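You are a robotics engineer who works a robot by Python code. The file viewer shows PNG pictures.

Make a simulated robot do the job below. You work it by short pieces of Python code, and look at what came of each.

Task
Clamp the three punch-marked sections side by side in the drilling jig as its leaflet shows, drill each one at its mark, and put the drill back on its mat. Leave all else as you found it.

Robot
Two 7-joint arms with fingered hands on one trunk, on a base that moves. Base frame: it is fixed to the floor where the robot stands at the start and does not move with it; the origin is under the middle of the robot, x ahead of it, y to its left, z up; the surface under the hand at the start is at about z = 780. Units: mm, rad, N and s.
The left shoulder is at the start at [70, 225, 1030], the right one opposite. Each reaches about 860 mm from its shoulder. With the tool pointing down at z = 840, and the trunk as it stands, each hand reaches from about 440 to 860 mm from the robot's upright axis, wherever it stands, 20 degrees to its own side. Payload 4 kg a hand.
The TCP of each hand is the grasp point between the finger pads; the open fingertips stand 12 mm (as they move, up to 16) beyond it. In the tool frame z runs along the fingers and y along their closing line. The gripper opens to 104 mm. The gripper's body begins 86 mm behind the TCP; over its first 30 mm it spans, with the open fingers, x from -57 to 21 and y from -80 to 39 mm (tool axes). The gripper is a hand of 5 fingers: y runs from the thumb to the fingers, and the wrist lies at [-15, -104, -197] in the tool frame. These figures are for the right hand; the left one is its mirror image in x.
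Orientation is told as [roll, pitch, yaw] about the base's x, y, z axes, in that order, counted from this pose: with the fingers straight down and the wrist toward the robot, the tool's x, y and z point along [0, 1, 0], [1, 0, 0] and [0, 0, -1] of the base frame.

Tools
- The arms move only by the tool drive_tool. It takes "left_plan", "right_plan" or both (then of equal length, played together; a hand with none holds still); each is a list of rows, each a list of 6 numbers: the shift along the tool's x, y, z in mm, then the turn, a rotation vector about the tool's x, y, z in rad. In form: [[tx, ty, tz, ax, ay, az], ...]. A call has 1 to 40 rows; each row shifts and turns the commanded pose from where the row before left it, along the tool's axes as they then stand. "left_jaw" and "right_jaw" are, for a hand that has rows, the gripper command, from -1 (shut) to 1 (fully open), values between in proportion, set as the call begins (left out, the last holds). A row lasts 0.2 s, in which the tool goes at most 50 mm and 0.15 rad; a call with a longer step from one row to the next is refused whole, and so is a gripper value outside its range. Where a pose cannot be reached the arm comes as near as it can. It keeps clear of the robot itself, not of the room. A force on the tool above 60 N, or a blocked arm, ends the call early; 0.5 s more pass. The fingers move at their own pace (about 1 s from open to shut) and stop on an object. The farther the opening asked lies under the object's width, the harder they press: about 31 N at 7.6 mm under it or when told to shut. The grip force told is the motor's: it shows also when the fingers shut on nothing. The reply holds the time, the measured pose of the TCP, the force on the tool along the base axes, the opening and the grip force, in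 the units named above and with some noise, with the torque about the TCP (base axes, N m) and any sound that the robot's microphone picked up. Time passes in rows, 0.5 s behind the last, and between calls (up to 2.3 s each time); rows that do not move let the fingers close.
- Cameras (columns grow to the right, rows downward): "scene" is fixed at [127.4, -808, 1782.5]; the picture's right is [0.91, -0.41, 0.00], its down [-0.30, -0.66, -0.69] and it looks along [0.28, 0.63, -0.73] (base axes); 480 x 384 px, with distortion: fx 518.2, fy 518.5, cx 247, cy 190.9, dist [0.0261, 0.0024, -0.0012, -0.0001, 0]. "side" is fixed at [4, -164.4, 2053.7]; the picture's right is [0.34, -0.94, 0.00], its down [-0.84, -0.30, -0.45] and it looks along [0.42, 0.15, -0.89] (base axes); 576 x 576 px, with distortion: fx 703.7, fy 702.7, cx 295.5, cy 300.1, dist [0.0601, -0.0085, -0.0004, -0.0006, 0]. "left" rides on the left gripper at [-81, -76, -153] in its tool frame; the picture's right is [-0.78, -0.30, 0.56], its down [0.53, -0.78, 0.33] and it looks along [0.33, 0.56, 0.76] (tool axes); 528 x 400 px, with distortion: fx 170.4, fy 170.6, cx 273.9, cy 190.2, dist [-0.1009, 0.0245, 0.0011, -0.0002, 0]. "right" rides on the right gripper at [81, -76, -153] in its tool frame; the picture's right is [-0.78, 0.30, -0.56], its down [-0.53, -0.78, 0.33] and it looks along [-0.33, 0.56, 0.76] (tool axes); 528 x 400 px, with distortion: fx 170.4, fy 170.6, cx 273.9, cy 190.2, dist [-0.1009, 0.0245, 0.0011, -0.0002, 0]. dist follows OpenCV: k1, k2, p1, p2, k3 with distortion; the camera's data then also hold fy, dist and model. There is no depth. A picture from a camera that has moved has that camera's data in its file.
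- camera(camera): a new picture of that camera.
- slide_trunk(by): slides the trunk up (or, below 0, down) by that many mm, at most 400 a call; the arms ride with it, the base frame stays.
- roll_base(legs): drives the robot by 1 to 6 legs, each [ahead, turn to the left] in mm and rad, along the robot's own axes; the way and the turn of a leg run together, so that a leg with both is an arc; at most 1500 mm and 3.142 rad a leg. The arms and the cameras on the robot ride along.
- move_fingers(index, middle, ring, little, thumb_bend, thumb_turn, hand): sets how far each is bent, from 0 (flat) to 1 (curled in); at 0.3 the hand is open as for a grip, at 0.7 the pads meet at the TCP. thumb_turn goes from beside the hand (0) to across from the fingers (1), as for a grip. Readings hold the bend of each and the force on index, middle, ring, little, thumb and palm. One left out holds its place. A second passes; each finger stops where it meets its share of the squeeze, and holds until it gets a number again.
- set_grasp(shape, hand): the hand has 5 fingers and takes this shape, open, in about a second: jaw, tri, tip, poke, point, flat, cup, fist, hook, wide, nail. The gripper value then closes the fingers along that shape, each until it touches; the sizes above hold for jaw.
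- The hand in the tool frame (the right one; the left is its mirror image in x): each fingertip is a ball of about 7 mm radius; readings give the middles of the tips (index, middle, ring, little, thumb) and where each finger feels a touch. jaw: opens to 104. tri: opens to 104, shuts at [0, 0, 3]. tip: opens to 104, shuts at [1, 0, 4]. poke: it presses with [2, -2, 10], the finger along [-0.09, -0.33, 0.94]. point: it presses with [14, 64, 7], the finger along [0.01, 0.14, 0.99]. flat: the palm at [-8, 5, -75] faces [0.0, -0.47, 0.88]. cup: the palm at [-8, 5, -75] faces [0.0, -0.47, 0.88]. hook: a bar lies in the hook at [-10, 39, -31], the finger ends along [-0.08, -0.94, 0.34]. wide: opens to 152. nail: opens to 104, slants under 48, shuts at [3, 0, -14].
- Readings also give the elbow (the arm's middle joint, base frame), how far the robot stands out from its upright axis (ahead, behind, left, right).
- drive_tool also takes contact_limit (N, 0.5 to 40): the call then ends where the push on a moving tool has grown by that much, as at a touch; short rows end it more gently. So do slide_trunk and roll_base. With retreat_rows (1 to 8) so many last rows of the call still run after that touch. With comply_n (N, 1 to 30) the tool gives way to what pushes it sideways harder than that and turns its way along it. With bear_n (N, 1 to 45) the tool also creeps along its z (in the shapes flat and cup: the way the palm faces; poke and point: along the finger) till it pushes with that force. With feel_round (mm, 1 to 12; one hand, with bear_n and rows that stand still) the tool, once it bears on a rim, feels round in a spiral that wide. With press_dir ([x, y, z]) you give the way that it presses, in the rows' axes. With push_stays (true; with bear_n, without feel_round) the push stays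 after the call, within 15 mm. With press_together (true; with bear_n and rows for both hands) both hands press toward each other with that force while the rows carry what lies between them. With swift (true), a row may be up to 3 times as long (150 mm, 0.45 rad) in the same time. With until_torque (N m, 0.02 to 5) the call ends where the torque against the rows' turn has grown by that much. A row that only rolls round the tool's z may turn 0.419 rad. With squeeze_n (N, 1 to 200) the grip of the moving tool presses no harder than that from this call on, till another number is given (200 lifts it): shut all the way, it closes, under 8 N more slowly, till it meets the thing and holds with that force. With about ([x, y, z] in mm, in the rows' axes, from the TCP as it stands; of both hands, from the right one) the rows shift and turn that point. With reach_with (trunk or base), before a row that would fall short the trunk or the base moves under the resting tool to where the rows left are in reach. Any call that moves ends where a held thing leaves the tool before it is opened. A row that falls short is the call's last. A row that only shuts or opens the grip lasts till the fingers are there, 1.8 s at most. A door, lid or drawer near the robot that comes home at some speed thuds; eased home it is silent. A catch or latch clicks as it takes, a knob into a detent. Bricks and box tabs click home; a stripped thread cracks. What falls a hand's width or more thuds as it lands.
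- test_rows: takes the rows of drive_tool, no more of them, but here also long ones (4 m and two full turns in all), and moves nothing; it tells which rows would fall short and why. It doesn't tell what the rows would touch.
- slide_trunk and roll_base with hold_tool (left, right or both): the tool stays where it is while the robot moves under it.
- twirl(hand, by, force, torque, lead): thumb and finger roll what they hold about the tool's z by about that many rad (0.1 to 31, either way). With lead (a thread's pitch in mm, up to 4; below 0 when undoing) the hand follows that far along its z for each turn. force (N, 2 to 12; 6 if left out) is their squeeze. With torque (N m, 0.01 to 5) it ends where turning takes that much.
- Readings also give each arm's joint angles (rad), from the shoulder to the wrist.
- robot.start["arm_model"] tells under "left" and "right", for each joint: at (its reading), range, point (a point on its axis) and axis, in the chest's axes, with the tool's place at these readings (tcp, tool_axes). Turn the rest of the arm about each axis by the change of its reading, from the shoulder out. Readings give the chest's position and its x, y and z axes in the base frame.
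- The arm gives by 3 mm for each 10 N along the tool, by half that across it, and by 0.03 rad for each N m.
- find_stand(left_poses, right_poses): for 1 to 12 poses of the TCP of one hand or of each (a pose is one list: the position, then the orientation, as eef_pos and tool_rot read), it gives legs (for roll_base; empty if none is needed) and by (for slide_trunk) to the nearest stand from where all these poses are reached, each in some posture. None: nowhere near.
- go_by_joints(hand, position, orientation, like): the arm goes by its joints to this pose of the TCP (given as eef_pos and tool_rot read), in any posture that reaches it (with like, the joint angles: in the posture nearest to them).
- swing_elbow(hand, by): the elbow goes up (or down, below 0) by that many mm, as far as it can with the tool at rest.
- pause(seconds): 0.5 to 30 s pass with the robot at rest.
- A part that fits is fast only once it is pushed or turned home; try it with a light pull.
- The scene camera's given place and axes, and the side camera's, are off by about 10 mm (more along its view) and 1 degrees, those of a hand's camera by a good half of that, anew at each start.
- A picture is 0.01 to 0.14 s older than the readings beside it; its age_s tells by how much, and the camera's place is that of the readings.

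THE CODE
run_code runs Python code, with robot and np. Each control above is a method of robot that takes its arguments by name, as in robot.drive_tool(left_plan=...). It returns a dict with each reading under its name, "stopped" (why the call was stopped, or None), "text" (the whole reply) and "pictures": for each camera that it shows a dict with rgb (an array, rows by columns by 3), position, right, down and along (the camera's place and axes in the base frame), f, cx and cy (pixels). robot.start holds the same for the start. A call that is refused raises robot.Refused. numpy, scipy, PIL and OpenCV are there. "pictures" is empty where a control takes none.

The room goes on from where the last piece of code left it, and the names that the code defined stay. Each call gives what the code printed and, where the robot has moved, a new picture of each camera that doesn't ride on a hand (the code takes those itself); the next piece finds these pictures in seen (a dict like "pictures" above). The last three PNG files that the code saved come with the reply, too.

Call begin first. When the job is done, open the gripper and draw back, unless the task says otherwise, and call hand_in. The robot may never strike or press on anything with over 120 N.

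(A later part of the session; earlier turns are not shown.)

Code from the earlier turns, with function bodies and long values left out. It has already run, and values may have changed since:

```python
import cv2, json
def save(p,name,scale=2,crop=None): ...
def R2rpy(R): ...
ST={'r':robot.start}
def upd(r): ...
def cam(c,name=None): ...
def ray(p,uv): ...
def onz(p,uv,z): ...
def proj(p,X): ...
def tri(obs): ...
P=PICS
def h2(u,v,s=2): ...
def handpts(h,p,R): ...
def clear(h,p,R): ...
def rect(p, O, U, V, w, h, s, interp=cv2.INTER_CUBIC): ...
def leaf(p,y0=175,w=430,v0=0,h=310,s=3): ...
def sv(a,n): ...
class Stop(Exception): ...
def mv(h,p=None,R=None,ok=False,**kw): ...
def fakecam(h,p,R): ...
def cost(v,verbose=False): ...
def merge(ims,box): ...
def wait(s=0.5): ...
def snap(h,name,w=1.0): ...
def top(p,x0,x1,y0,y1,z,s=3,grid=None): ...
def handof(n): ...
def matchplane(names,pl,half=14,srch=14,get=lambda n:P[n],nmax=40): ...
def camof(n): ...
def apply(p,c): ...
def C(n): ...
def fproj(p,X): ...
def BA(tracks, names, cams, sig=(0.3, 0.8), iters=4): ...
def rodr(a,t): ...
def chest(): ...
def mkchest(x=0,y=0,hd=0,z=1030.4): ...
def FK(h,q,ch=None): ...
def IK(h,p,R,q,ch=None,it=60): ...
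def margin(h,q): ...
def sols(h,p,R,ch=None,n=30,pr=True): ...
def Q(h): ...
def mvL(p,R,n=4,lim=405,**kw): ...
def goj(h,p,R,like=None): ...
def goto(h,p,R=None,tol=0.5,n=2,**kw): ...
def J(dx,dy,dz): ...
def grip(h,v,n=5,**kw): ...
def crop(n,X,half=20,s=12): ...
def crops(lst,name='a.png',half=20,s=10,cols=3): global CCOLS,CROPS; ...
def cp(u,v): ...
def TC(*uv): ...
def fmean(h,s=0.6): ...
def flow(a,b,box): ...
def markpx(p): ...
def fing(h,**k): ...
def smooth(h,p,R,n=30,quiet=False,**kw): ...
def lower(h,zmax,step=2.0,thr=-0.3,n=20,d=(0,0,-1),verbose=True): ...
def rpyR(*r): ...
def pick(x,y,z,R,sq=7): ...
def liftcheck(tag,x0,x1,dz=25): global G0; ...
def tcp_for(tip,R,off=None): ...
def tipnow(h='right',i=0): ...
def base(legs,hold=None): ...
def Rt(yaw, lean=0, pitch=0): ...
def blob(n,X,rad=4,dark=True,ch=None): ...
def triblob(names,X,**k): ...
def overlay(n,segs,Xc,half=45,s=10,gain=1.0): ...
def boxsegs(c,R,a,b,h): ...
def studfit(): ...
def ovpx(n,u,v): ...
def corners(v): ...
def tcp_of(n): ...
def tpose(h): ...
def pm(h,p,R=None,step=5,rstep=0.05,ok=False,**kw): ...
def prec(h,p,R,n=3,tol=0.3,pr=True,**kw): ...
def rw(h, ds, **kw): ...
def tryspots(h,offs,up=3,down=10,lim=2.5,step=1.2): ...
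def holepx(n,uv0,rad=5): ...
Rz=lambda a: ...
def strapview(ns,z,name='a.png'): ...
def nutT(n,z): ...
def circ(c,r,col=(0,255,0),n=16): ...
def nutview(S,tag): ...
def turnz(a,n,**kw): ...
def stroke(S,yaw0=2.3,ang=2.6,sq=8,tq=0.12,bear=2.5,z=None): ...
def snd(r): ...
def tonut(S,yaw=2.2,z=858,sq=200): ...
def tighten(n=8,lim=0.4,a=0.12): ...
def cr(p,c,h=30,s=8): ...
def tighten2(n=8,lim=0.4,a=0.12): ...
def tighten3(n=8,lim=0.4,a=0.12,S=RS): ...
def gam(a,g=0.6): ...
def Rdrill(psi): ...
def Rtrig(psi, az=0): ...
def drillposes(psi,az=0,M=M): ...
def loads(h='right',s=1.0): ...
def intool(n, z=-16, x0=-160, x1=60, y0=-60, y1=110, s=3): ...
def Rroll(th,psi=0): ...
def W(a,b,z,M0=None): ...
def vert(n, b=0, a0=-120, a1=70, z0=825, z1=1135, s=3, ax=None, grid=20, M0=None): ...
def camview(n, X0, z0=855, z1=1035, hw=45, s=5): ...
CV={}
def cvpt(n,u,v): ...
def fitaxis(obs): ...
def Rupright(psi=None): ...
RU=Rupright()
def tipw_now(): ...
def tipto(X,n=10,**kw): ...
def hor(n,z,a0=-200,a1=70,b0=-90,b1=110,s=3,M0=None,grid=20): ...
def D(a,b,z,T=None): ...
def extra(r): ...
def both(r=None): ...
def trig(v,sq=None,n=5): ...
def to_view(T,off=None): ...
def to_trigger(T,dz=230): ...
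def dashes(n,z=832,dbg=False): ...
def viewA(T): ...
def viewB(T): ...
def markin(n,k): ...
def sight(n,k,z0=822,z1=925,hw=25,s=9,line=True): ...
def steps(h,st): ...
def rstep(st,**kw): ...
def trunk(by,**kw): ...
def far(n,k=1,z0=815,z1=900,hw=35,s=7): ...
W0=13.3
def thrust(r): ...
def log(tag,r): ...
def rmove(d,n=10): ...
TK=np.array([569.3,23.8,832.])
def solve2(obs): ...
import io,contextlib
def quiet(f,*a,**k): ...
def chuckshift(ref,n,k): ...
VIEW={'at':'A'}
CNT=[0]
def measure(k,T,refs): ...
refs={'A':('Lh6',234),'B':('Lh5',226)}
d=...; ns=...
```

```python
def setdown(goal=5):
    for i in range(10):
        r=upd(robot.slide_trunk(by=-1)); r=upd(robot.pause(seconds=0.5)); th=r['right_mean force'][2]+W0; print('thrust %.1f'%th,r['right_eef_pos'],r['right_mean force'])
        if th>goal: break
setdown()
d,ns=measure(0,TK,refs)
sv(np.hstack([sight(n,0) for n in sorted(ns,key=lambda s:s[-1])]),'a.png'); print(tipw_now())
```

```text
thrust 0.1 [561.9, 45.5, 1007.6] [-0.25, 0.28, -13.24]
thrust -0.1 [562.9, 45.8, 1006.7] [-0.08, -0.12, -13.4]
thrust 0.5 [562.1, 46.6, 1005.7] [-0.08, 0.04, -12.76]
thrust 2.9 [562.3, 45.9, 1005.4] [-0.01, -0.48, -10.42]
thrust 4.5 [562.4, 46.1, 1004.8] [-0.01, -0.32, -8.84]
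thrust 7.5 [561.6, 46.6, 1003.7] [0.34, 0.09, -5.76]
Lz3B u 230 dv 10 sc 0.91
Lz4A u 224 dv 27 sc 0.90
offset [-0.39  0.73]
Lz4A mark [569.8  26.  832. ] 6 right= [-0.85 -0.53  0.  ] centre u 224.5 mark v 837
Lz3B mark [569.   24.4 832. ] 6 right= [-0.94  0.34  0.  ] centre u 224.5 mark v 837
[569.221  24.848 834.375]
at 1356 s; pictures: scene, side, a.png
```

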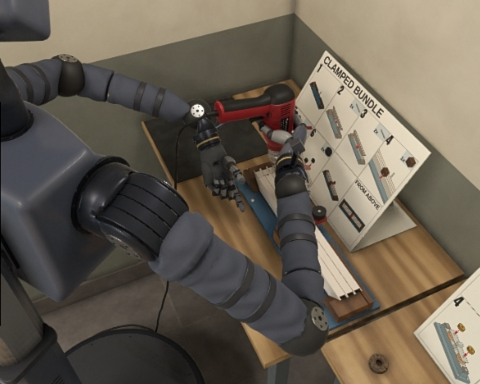

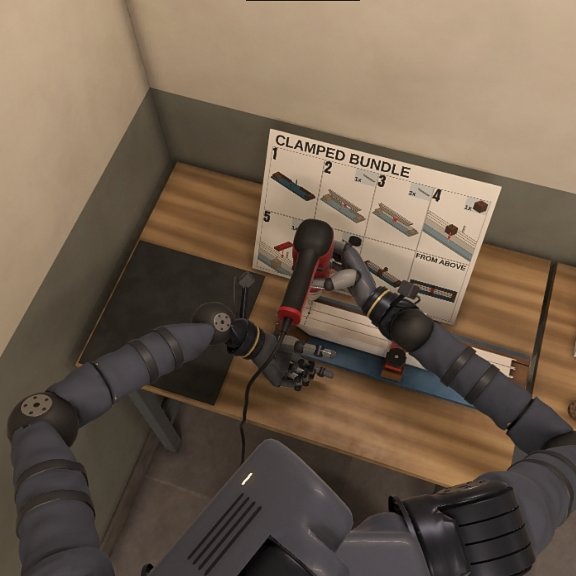

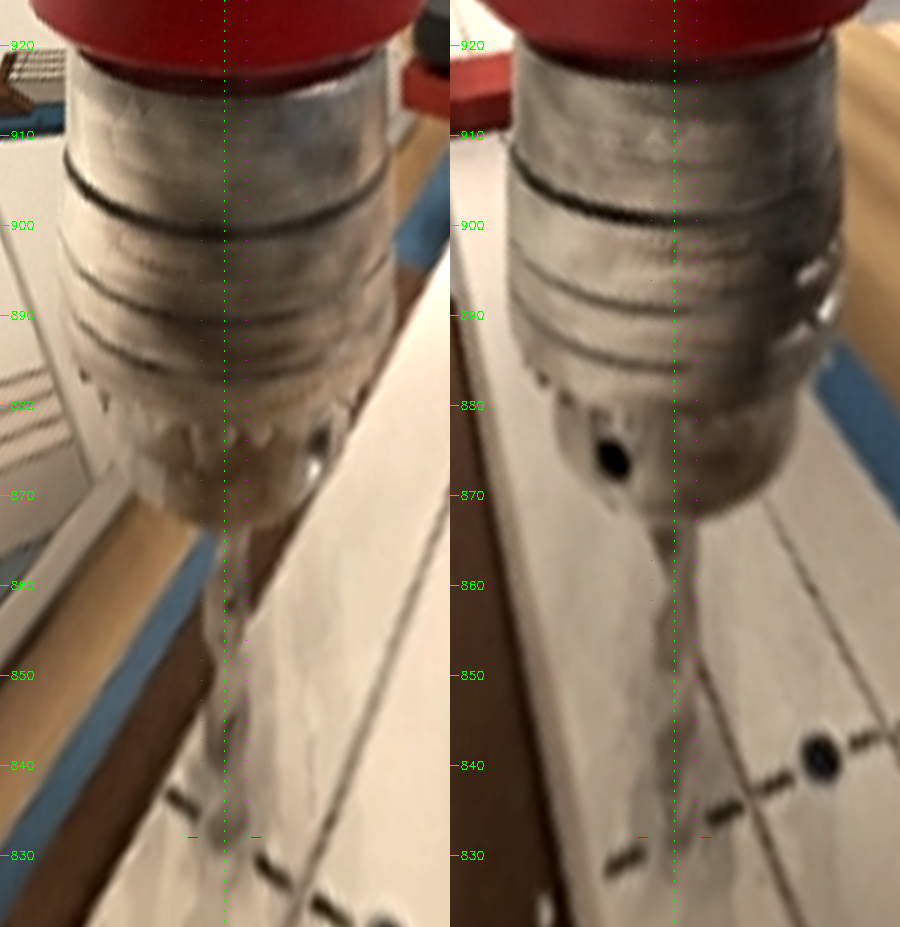

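```python
def engage(T,tag):
    to_trigger(T,dz=231)
    r=trig(0.25,3); r=trig(-1,2,n=8); print(r['left_fingertips'][0],r['left_fingertips'][4],r.get('left_touch'))
    snap('left','L'+tag,0); snap('right','R'+tag,0)
    tt=r.get('left_touch'); th,la=thrust(r)
    return tt is not None and tt[0] is not None and tt[4] is not None and 3<th<14 and la<3
def drill(tag):
    z0=ST['r']['right_eef_pos'][2]
    r=trig(-1,15,n=5); th,la=log('on',r)
    r=upd(robot.pause(seconds=1.0)); th,la=log('wait',r)
    fed=0; peak=th; through=False
    for i in range(20):
        if la>7: print('side load'); break
        if th<20:
            r=upd(robot.slide_trunk(by=-1)); fed+=1; peak=max(peak,thrust(r)[0])
        r=upd(robot.pause(seconds=0.5)); th,la=log('fed %d'%fed,r); peak=max(peak,th)
        if th<3 and fed>=8: through=True; break
        if fed>=10: break
    print('peak',peak,'through',through,'depth',z0-r['right_eef_pos'][2])
    snap('left','L'+tag,0)
    if through:
        for by in (4,4,4,6,8):
            r=upd(robot.slide_trunk(by=by)); th,la=log('up',r)
            if r['stopped'] or la>7 or th<-10: break
    r=trig(-1,2,n=5); log('off',r); return through
ok=engage(np.array([569.3,23.9,832.]),'i1'); print(ok)
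sv(np.hstack([far('Li1',0),cv2.resize(vert('Ri1',b=10,M0=TK,a0=-130,a1=20,z0=975,z1=1125,s=4),(595,595))]),'a.png')
```

```text
[161.7, 302.9, 1172.6]
t1364.8 R [561.4, 46.6, 1003.7] F [-0.09  0.16 -4.14] T [0.11, -0.4, -0.05] | L [506.3, 23.0, 1061.8] F [ 0.07  0.23 -0.16] gap 80.2 ff 0.1 0.0 | sumF [-0.   0.4 -4.3] []
t1366.7 R [561.5, 46.6, 1003.7] F [ 0.09  0.02 -4.44] T [0.08, -0.36, 0.02] | L [506.6, 22.5, 1061.9] F [-0.08  0.12 -0.42] gap 64.2 ff 0.5 0.1 | sumF [ 0.   0.1 -4.9] []
t1369.6 R [561.6, 46.6, 1003.7] F [ 0.22  0.1  -4.14] T [0.08, -0.38, -0.01] | L [506.7, 22.2, 1061.8] F [ 0.02  0.07 -0.09] gap 58.0 ff 1.9 0.7 | sumF [ 0.2  0.2 -4.2] []
[-0.7, 38.9, 3.0] [-0.1, -33.2, 3.1] [[-0.2, 33.5, 3.6], None, None, None, [1.7, -26.8, 0.4]]
True
at 1370 s; pictures: scene, side, a.png
```

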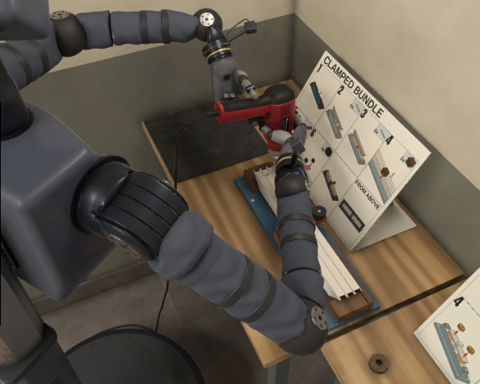

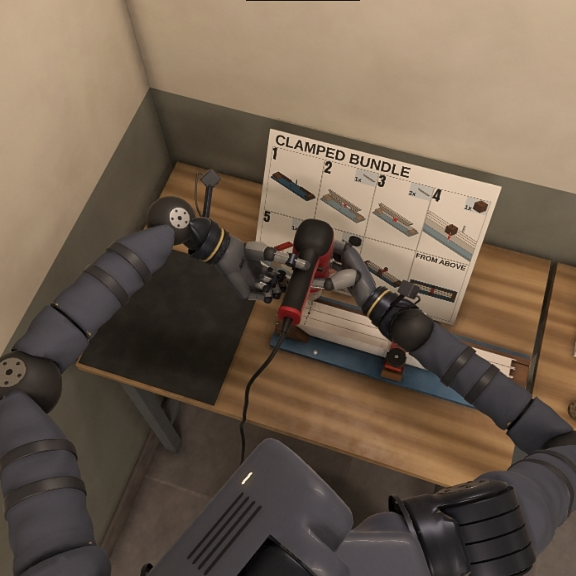

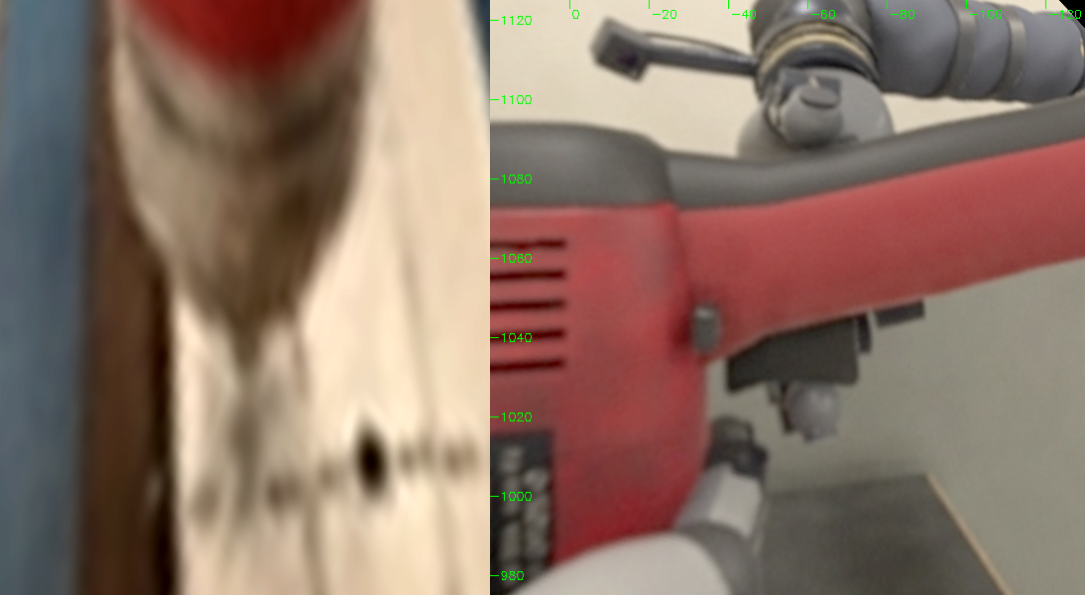

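```python
ok=drill('i2')
if ok:
    T=tipw_now(); print(T); to_view(T); snap('left','Li3'); both()
    sv(gam(top(C('Li3'),515,590,-5,70,832,10,grid=5),0.9),'b.png')
```

```text
t1371.1 R [561.1, 46.6, 1005.7] F [-0.02  0.49 -4.35] T [0.1, -0.42, 0.01] | L [506.2, 20.8, 1062.7] F [-0.77 -0.4   1.98] gap 45.5 ff 12.0 14.2 | sumF [-0.8  0.1 -2.4] ['heard: click']
on t1371.1 Rz 1005.7 Lz 1062.7 thrust 10.9 lat 0.8 Rxy [561.1, 46.6] RF [-0.4, 1.2, -5.5] RT [0.1, -0.42, 0.01] LF [0.0, -1.4, 2.9] gap 45.5 ['heard: click']
wait t1372.2 Rz 1005.8 Lz 1062.6 thrust 10.9 lat 1.1 Rxy [561.2, 46.6] RF [0.4, 1.1, -6.1] RT [0.09, -0.42, -0.02] LF [-1.1, -0.4, 3.6] gap 45.5 []
fed 1 t1373.8 Rz 1005.5 Lz 1062.4 thrust 13.9 lat 1.1 Rxy [560.8, 46.3] RF [1.7, 2.8, -2.8] RT [0.08, -0.47, -0.02] LF [-2.5, -1.8, 3.7] gap 45.1 []
fed 2 t1375.3 Rz 1001.1 Lz 1060.3 thrust -0.2 lat 0.3 Rxy [561.9, 46.2] RF [0.4, 0.2, -14.2] RT [0.19, -0.27, -0.04] LF [-1.2, -0.6, 1.5] gap 45.4 []
fed 3 t1376.8 Rz 1000.2 Lz 1057.2 thrust 0.0 lat 0.7 Rxy [561.6, 46.9] RF [-0.2, 0.6, -14.1] RT [0.16, -0.2, -0.04] LF [-0.7, -0.5, 0.7] gap 45.3 []
fed 4 t1378.4 Rz 999.4 Lz 1057.9 thrust 0.5 lat 0.9 Rxy [561.6, 47.9] RF [-0.6, 0.7, -13.7] RT [0.16, -0.22, -0.04] LF [-0.6, -0.1, -0.3] gap 45.3 []
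fed 5 t1379.9 Rz 998.0 Lz 1056.6 thrust -0.3 lat 0.7 Rxy [561.4, 47.8] RF [0.0, 1.2, -13.5] RT [0.17, -0.24, -0.02] LF [-0.8, -0.4, -0.2] gap 45.3 []
fed 6 t1381.2 Rz 996.8 Lz 1056.9 thrust 0.5 lat 1.5 Rxy [561.8, 47.4] RF [-0.9, 1.2, -13.6] RT [0.17, -0.24, -0.11] LF [-0.4, -1.6, 0.9] gap 45.3 []
fed 7 t1382.7 Rz 995.2 Lz 1054.7 thrust 0.3 lat 0.8 Rxy [561.6, 47.3] RF [0.0, 0.5, -12.5] RT [0.15, -0.24, -0.05] LF [-0.5, -0.8, -0.3] gap 45.3 []
fed 8 t1384.2 Rz 994.3 Lz 1053.5 thrust 0.2 lat 0.7 Rxy [562.7, 47.2] RF [0.8, 0.5, -12.6] RT [0.12, -0.21, -0.04] LF [-0.2, -0.7, 0.2] gap 45.3 []
peak 13.860000000000001 through True depth 9.400000000000091
up t1385.4 Rz 997.0 Lz 1056.8 thrust 0.9 lat 1.3 Rxy [562.2, 46.3] RF [-1.1, 0.6, -13.2] RT [0.17, -0.19, -0.07] LF [-0.2, -0.7, 0.8] gap 45.3 []
up t1386.3 Rz 1002.5 Lz 1061.4 thrust 0.0 lat 2.1 Rxy [560.3, 47.2] RF [-0.3, 3.0, -14.2] RT [0.21, -0.27, -0.11] LF [-1.4, -1.7, 0.9] gap 45.3 []
up t1387.3 Rz 1006.2 Lz 1065.9 thrust -1.8 lat 0.4 Rxy [562.8, 45.9] RF [1.7, 1.0, -14.8] RT [0.17, -0.41, -0.06] LF [-1.4, -0.8, -0.3] gap 45.3 []
up t1388.2 Rz 1012.7 Lz 1070.8 thrust -0.2 lat 0.9 Rxy [561.6, 47.7] RF [1.7, 1.2, -13.4] RT [0.18, -0.36, -0.05] LF [-1.0, -1.8, -0.1] gap 45.3 []
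up t1389.2 Rz 1020.9 Lz 1079.4 thrust 0.0 lat 0.3 Rxy [562.2, 46.3] RF [1.0, 1.8, -13.8] RT [0.2, -0.38, -0.01] LF [-1.0, -1.5, 0.5] gap 45.0 []
t1390.8 R [562.0, 46.5, 1021.2] F [  0.55   1.04 -12.47] T [0.19, -0.32, -0.06] | L [508.0, 21.9, 1079.0] F [-0.96 -1.13 -1.46] gap 53.3 ff 5.1 2.7 | sumF [ -0.4  -0.1 -13.9] []
off t1390.8 Rz 1021.2 Lz 1079.0 thrust -0.6 lat 0.4 Rxy [562.0, 46.5] RF [0.4, 1.3, -11.5] RT [0.19, -0.32, -0.06] LF [0.2, -1.0, -1.8] gap 53.3 []
[570.073  26.085 851.725]
[135.5, 306.7, 1113.1]
[156.8, 269.0, 1088.4]
t1405.0 R [562.0, 45.8, 1021.2] F [ -0.22   0.   -13.67] T [0.29, -0.38, 0.0] | L [463.9, -34.3, 888.0] F [0.02 0.15 0.03] gap 81.9 ff 0.1 0.0 | sumF [ -0.2   0.2 -13.6] []
at 1405 s; pictures: scene, side, b.png
```

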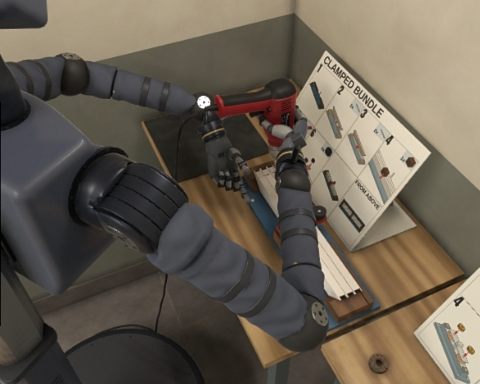

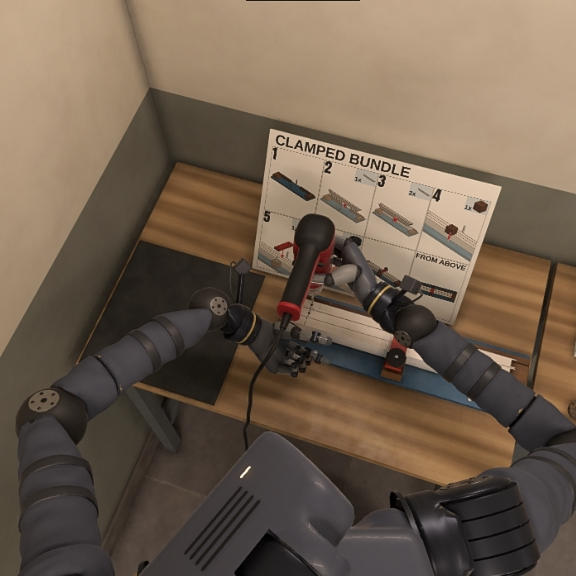

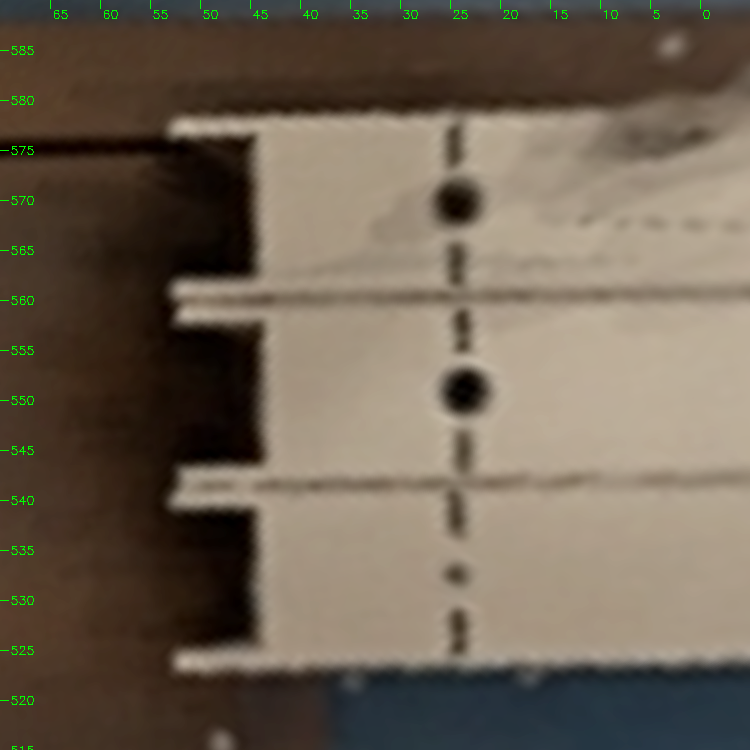

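```python
TK=np.array([533.0,23.5,832.])
viewA(TK); VIEW['at']='A'
rmove([-36.3,-0.3,-4],n=16)
trunk(-8); wait(0.5)
snap('left','Lj1'); viewB(TK); VIEW['at']='B'; snap('left','Lj2'); both()
sv(np.hstack([sight(n,2) for n in ('Lj1','Lj2')]),'a.png')
```

```text
[123.1, 302.5, 1090.1]
t1413.2 R [526.0, 47.0, 1015.5] F [ -0.09   0.07 -13.41] T [0.3, -0.34, 0.0] | L [406.5, -48.5, 879.2] F [-0.21  0.1   0.08] gap 81.9 ff 0.1 0.1 | sumF [ -0.3   0.2 -13.3] []
chest 1214.7 t1414.1 R [525.8, 45.9, 1008.6] F [ -1.5   0.9 -12.9] T [0.29, -0.32, 0.0] | L [405.0, -47.6, 872.1] F [ 0.5 -0.2 -1.7] gap 81.9 ff 0.1 0.0 | sumF [ -1.    0.7 -14.6] []
[223.0, 168.6, 1094.2]
t1421.3 R [525.8, 45.9, 1008.5] F [ -0.02   0.11 -13.48] T [0.29, -0.29, -0.01] | L [448.0, 6.2, 880.3] F [-0.18 -0.25  0.09] gap 81.9 ff 0.0 0.1 | sumF [ -0.2  -0.1 -13.4] []
Lj1 mark [533.4  24.5 832. ] 6 right= [-0.85 -0.53  0.  ] centre u 224.5 mark v 837
Lj2 mark [532.1  23.8 832. ] 6 right= [-0.84  0.54  0.  ] centre u 224.5 mark v 837
at 1421 s; pictures: scene, side, a.png
```

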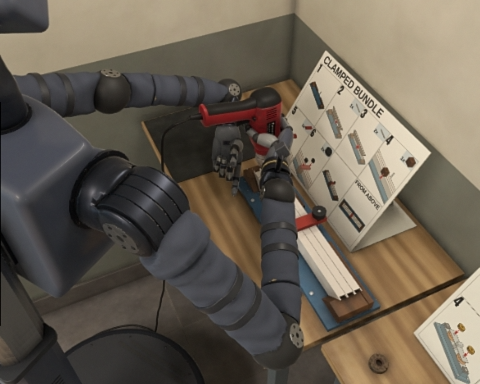

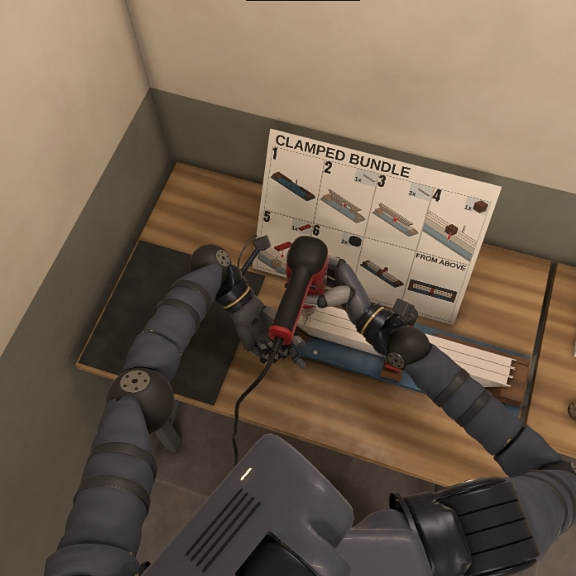

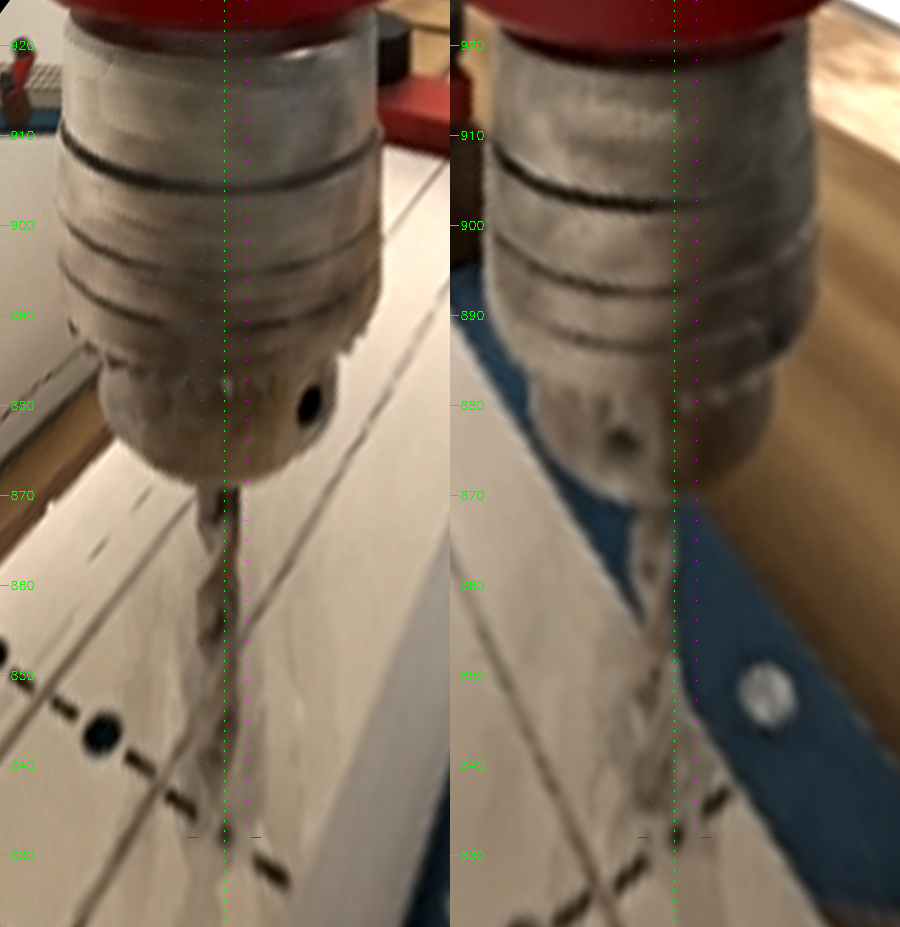

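```python
refs={'A':('Lj1',217.5),'B':('Lj2',204.5)}
d=solve2([('Lj1',217.5),('Lj2',204.5)])
for it in range(6):
    rmove([-d[0]*0.8,-d[1]*0.8,0],n=4)
    d,ns=measure(2,TK,refs)
    if np.linalg.norm(d)<0.55: break
if np.linalg.norm(d)<0.8:
    setdown(); d,ns=measure(2,TK,refs)
sv(np.hstack([sight(n,2) for n in sorted(ns,key=lambda s:s[-1])]),'a.png'); print(tipw_now())
```

```text
offset [ 1.77 -1.35]
t1423.4 R [524.7, 47.1, 1007.3] F [  0.    -0.02 -13.17] T [0.3, -0.32, -0.01] | L [448.0, 6.2, 880.3] F [-0.26 -0.07 -0.16] gap 81.9 ff 0.0 0.0 | sumF [ -0.3  -0.1 -13.3] []
Lz5B u 216.5 dv 0 sc 0.91
Lz6A u 226.5 dv 9 sc 0.83
offset [ 0.38 -1.06]
t1431.5 R [524.2, 48.8, 1008.1] F [  0.29   0.12 -13.22] T [0.29, -0.27, -0.05] | L [407.3, -46.0, 878.9] F [-0.13  0.12  0.04] gap 81.9 ff 0.0 0.1 | sumF [  0.2   0.2 -13.2] []
Lz7A u 230.5 dv 7 sc 0.83
Lz8B u 210.5 dv 6 sc 0.89
offset [ 0.51 -2.14]
t1439.2 R [523.0, 50.7, 1006.6] F [ -0.28   0.01 -13.17] T [0.28, -0.29, 0.0] | L [446.2, 7.6, 880.0] F [-0.02 -0.05 -0.33] gap 81.9 ff 0.1 0.0 | sumF [ -0.3  -0.  -13.5] []
Lz9B u 234.5 dv 25 sc 0.90
Lz10A u 223.5 dv 39 sc 0.76
offset [-0.59  1.16]
t1447.6 R [524.0, 50.1, 1007.4] F [  0.04   0.16 -13.25] T [0.3, -0.27, -0.02] | L [404.7, -46.6, 880.8] F [-0.14  0.31 -0.31] gap 81.9 ff 0.1 0.0 | sumF [ -0.1   0.5 -13.6] []
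Lz11A u 222.5 dv 24 sc 0.77
Lz12B u 216.5 dv 19 sc 0.92
offset [ 0.65 -0.63]
t1454.5 R [523.6, 49.8, 1007.8] F [  0.22   0.01 -13.14] T [0.28, -0.29, -0.05] | L [449.6, 5.8, 878.7] F [ 0.28 -0.28 -0.01] gap 81.9 ff 0.0 0.0 | sumF [  0.5  -0.3 -13.2] []
Lz13B u 216.5 dv 9 sc 0.91
Lz14A u 230.5 dv 15 sc 0.74
offset [ 0.11 -1.45]
t1461.4 R [523.9, 51.0, 1008.3] F [ -0.17   0.24 -13.  ] T [0.28, -0.26, -0.02] | L [403.2, -46.5, 879.3] F [ 0.06 -0.02  0.11] gap 81.9 ff 0.0 0.0 | sumF [ -0.1   0.2 -12.9] []
Lz15A u 217.5 dv 28 sc 0.75
Lz16B u 241.5 dv 23 sc 0.88
offset [-0.65  2.53]
Lz15A mark [533.5  25.  832. ] 6 right= [-0.85 -0.53  0.  ] centre u 224.5 mark v 837
Lz16B mark [531.   24.1 832. ] 5 right= [-0.85  0.53  0.  ] centre u 224.5 mark v 837
[531.727  30.509 838.823]
at 1468 s; pictures: scene, side, a.png
```

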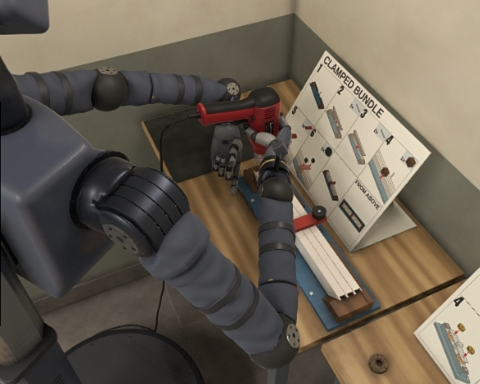

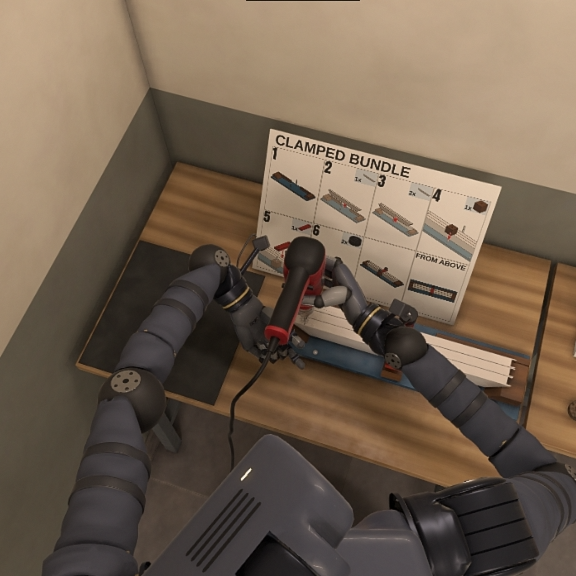

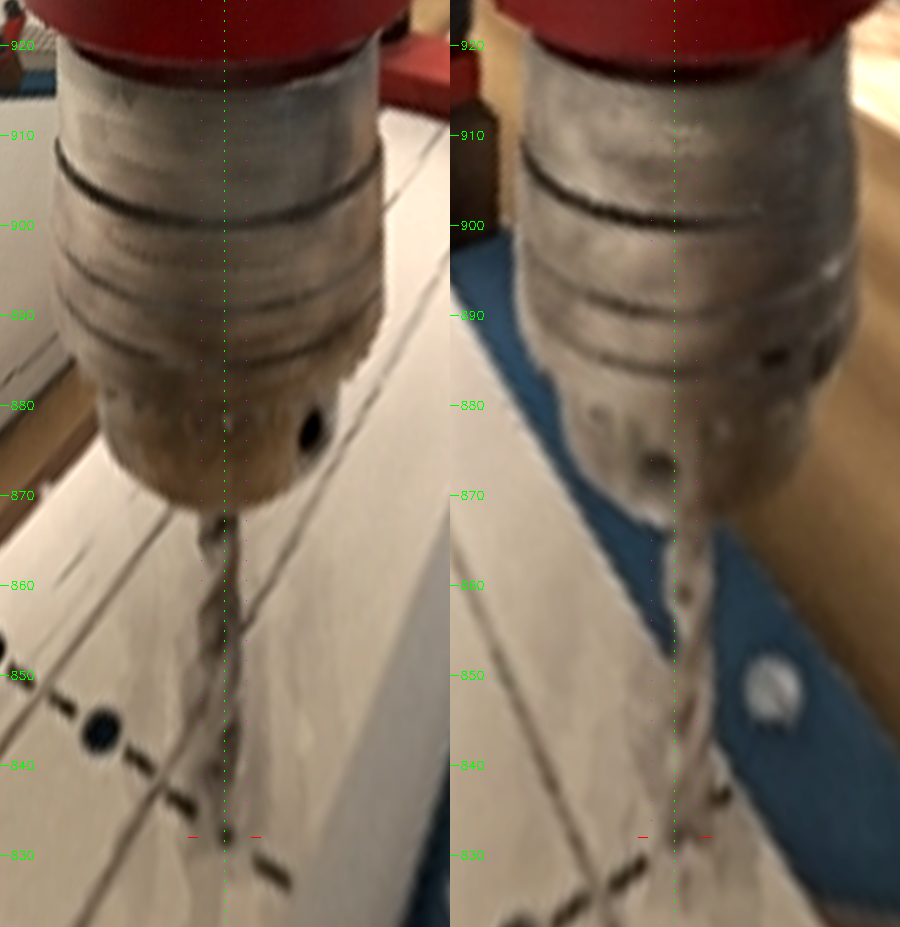

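```python
H=[(1.77,-1.35),(1.8,-2.14),(2.23,-4.07),(1.54,-2.48),(2.31,-3.34),(2.29,-4.66),(1.62,-1.84)]
c=np.array([-2.27,4.37])
for it in range(8):
    bias=np.mean(H,0); st=-bias-c
    if np.linalg.norm(st)<0.5: st=-0.4*d
    c=c+st; print('step',st.round(2))
    quiet(rmove,[st[0],st[1],0],n=4)
    d,ns=measure(2,TK,refs); H.append(tuple(d-c))
    if np.linalg.norm(d)<0.65: break
if np.linalg.norm(d)<0.65:
    setdown(); d,ns=measure(2,TK,refs)
sv(np.hstack([sight(n,2) for n in sorted(ns,key=lambda s:s[-1])]),'a.png'); print(tipw_now())
```

```text
step [ 0.33 -1.53]
Lz17B u 231.5 dv 19 sc 0.92
Lz18A u 223.5 dv 45 sc 0.81
offset [-0.37  0.87]
step [ 0.15 -0.35]
Lz19A u 236.5 dv 43 sc 0.81
Lz20B u 254.5 dv 7 sc 0.88
offset [-2.68  2.  ]
step [ 1.07 -0.8 ]
Lz21B u 224.5 dv 12 sc 0.92
Lz22A u 237.5 dv 28 sc 0.80
offset [-0.85 -1.37]
step [-0.69  0.85]
Lz23A u 248.5 dv 43 sc 0.82
Lz24B u 212.5 dv 17 sc 0.81
offset [-0.78 -3.82]
step [0.31 1.53]
Lz25B u 228.5 dv 12 sc 0.89
Lz26A u 238.5 dv 30 sc 0.79
offset [-1.18 -1.06]
step [-0.12 -0.99]
Lz27A u 238.5 dv 31 sc 0.79
Lz28B u 222.5 dv 11 sc 0.78
offset [-0.79 -1.72]
step [0.32 0.69]
Lz29B u 222.5 dv 26 sc 0.69
Lz30A u 232.5 dv 26 sc 0.79
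offset [-0.39 -1.07]
step [0.16 0.43]
Lz31A u 219.5 dv 27 sc 0.78
Lz32B u 213.5 dv 24 sc 0.81
offset [ 1.04 -0.65]
Lz31A mark [534.4  23.4 832. ] 6 right= [-0.86 -0.52  0.  ] centre u 224.5 mark v 837
Lz32B mark [531.8  23.3 832. ] 6 right= [-0.85  0.52  0.  ] centre u 224.5 mark v 837
[533.723  30.752 837.24 ]
at 1528 s; pictures: scene, side, a.png
```

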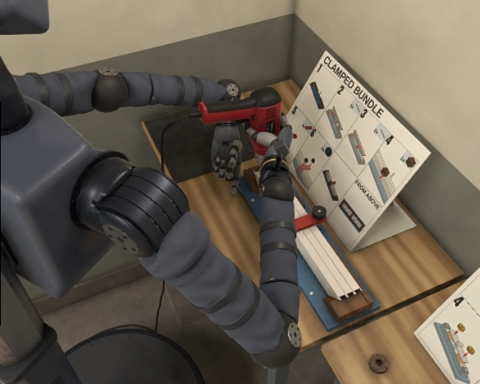

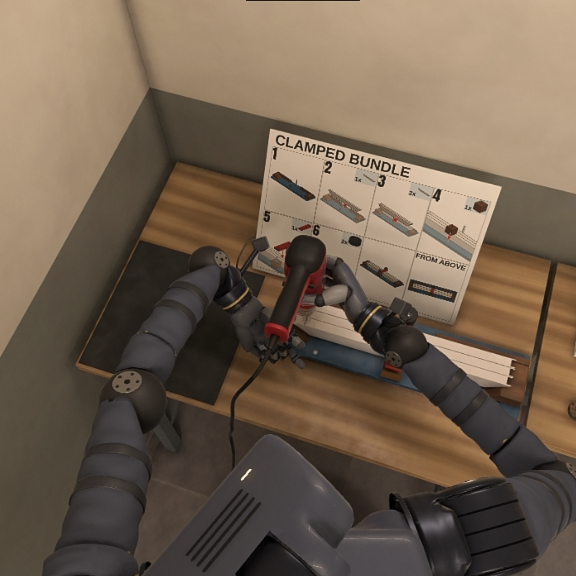

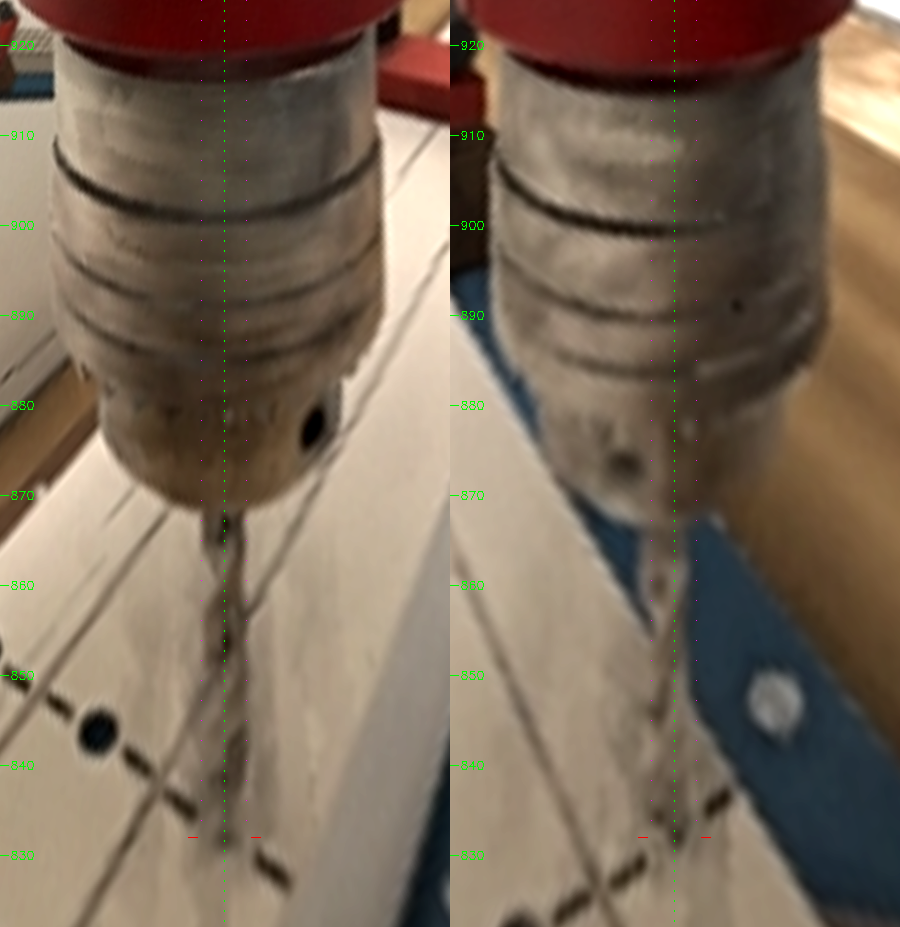

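```python
loads(); print(Q('right'),R2rpy(RU))
snap('right','Rk1',0)
sv(np.hstack([gam(intool(n,s=2.5)) for n in ('Rg10','Rb3','Ri1','Rk1')]),'a.png')
save(P['Lz31A'],'b.png',2); save(P['Lz32B'],'c.png',2)
```

```text
right [526.2, 51.6, 1006.7] [1.64, 0.042, 0.257] Fm [-0.22, -0.17, -13.31] T [0.32, -0.31, -0.03] ff [15.0, 9.4, 0.1, 8.1, 30.2, 0.0] [[8.4, 36.6, -33.9], [-10.7, 29.9, -2.3], None, [-44.3, 33.2, -36.1], [0.3, -33.9, -23.1]] []
[ 0.103  0.674 -0.398  1.948  0.974 -0.126  1.342] [1.642 0.042 0.251]
at 1529 s; pictures: scene, side, a.png, b.png, c.png
```

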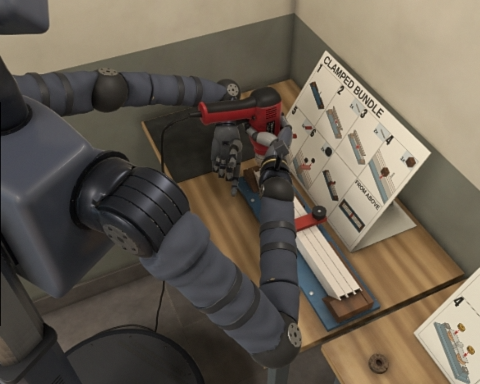

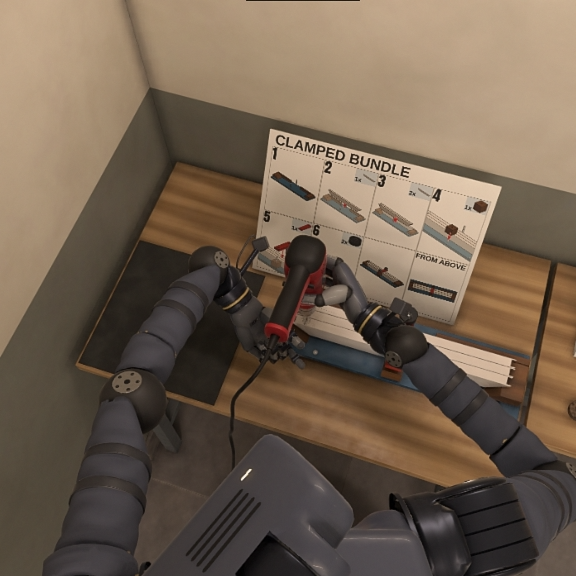

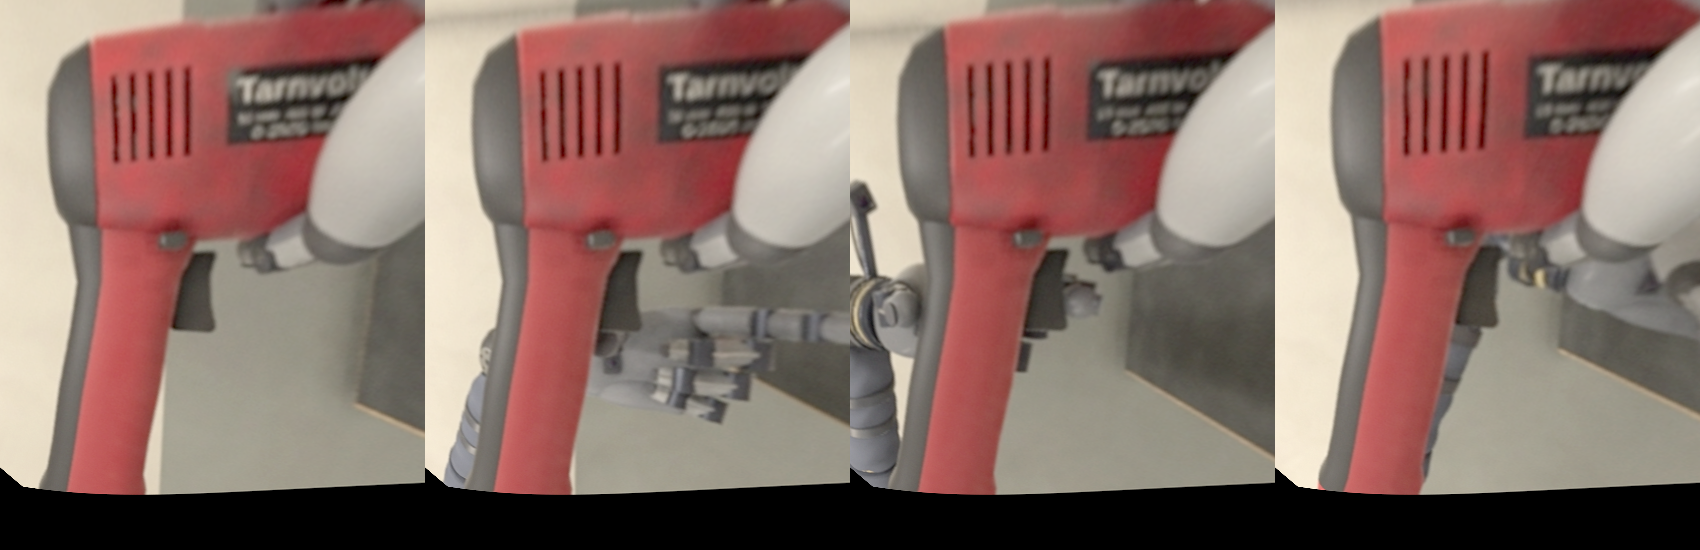

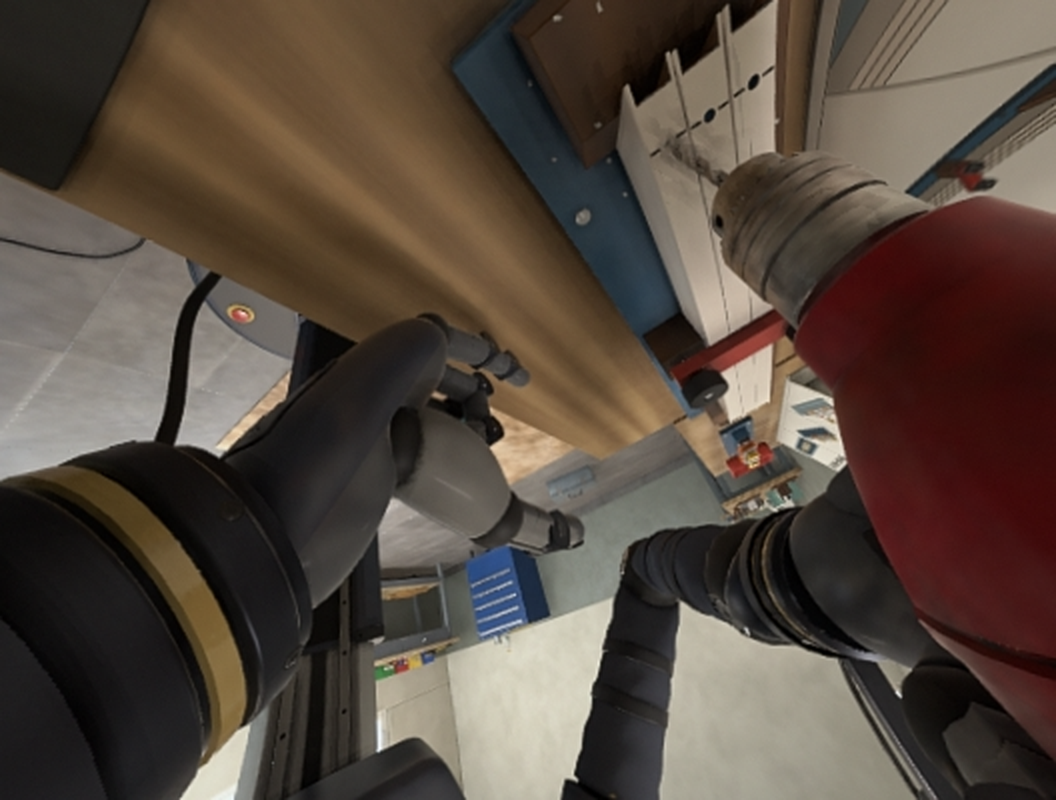

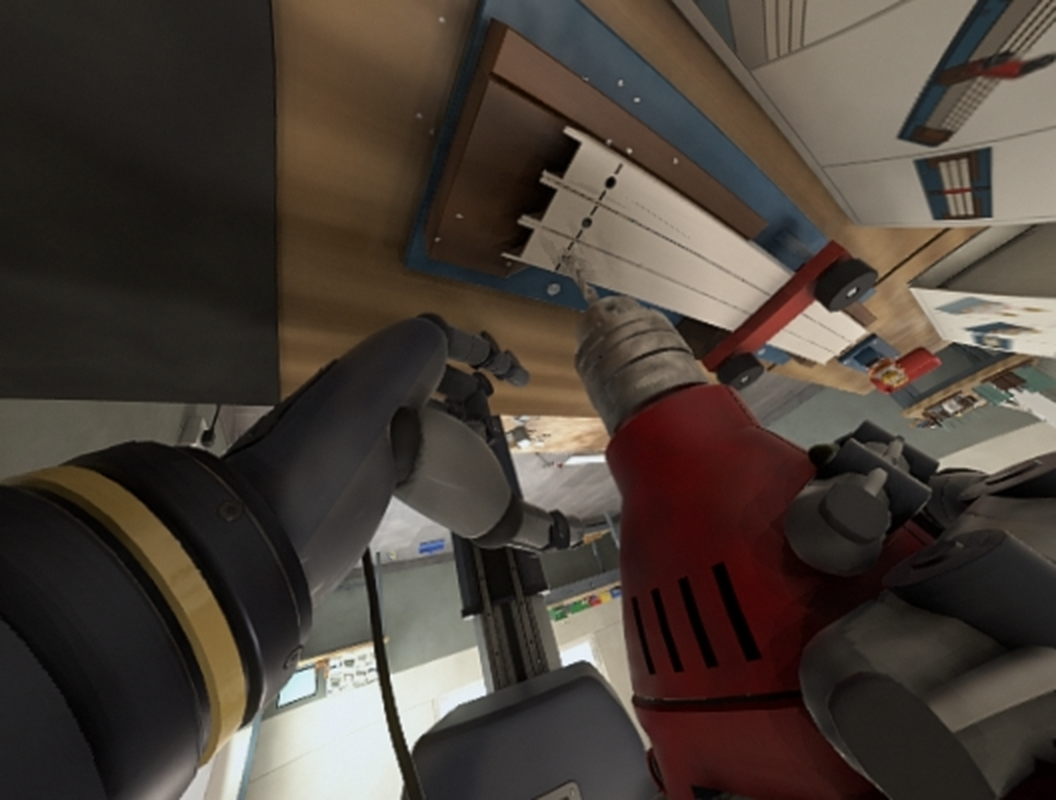

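```python
trunk(3)
refs={'A':('Lz31A',227),'B':('Lz32B',217)}
d,ns=measure(2,TK,refs); loads()
cam('side','sk1')
sv(np.hstack([hor('sb3',1095,M0=np.array([553.2,23.3,0]),b0=-60,b1=80),hor('sk1',1074,M0=TK,b0=-60,b1=80)]),'b.png')
sv(np.hstack([sight(n,2) for n in sorted(ns,key=lambda s:s[-1])]),'a.png')
```

```text
chest 1217.6 t1529.8 R [525.7, 50.6, 1011.3] F [ -0.1   0.2 -13. ] T [0.31, -0.31, -0.01] | L [446.0, 7.4, 882.1] F [-0.5 -0.1 -0.4] gap 81.9 ff 0.1 0.0 | sumF [ -0.6   0.1 -13.4] []
Lz33B u 220 dv -27 sc 0.94
Lz34A u 234 dv -26 sc 0.92
offset [-0.33 -1.51]
right [525.6, 50.8, 1011.5] [1.641, 0.04, 0.257] Fm [-0.24, 0.21, -13.5] T [0.31, -0.32, 0.03] ff [15.0, 9.1, 0.0, 8.2, 30.4, 0.0] [[7.8, 36.8, -34.6], [-11.3, 30.1, -2.6], None, [-44.7, 32.7, -35.2], [0.4, -33.6, -23.3]] []
Lz34A mark [533.7  24.  832. ] 6 right= [-0.86 -0.52  0.  ] centre u 224.5 mark v 837
Lz33B mark [531.8  24.3 832. ] 6 right= [-0.86  0.52  0.  ] centre u 224.5 mark v 837
at 1536 s; pictures: scene, side, b.png, a.png
```

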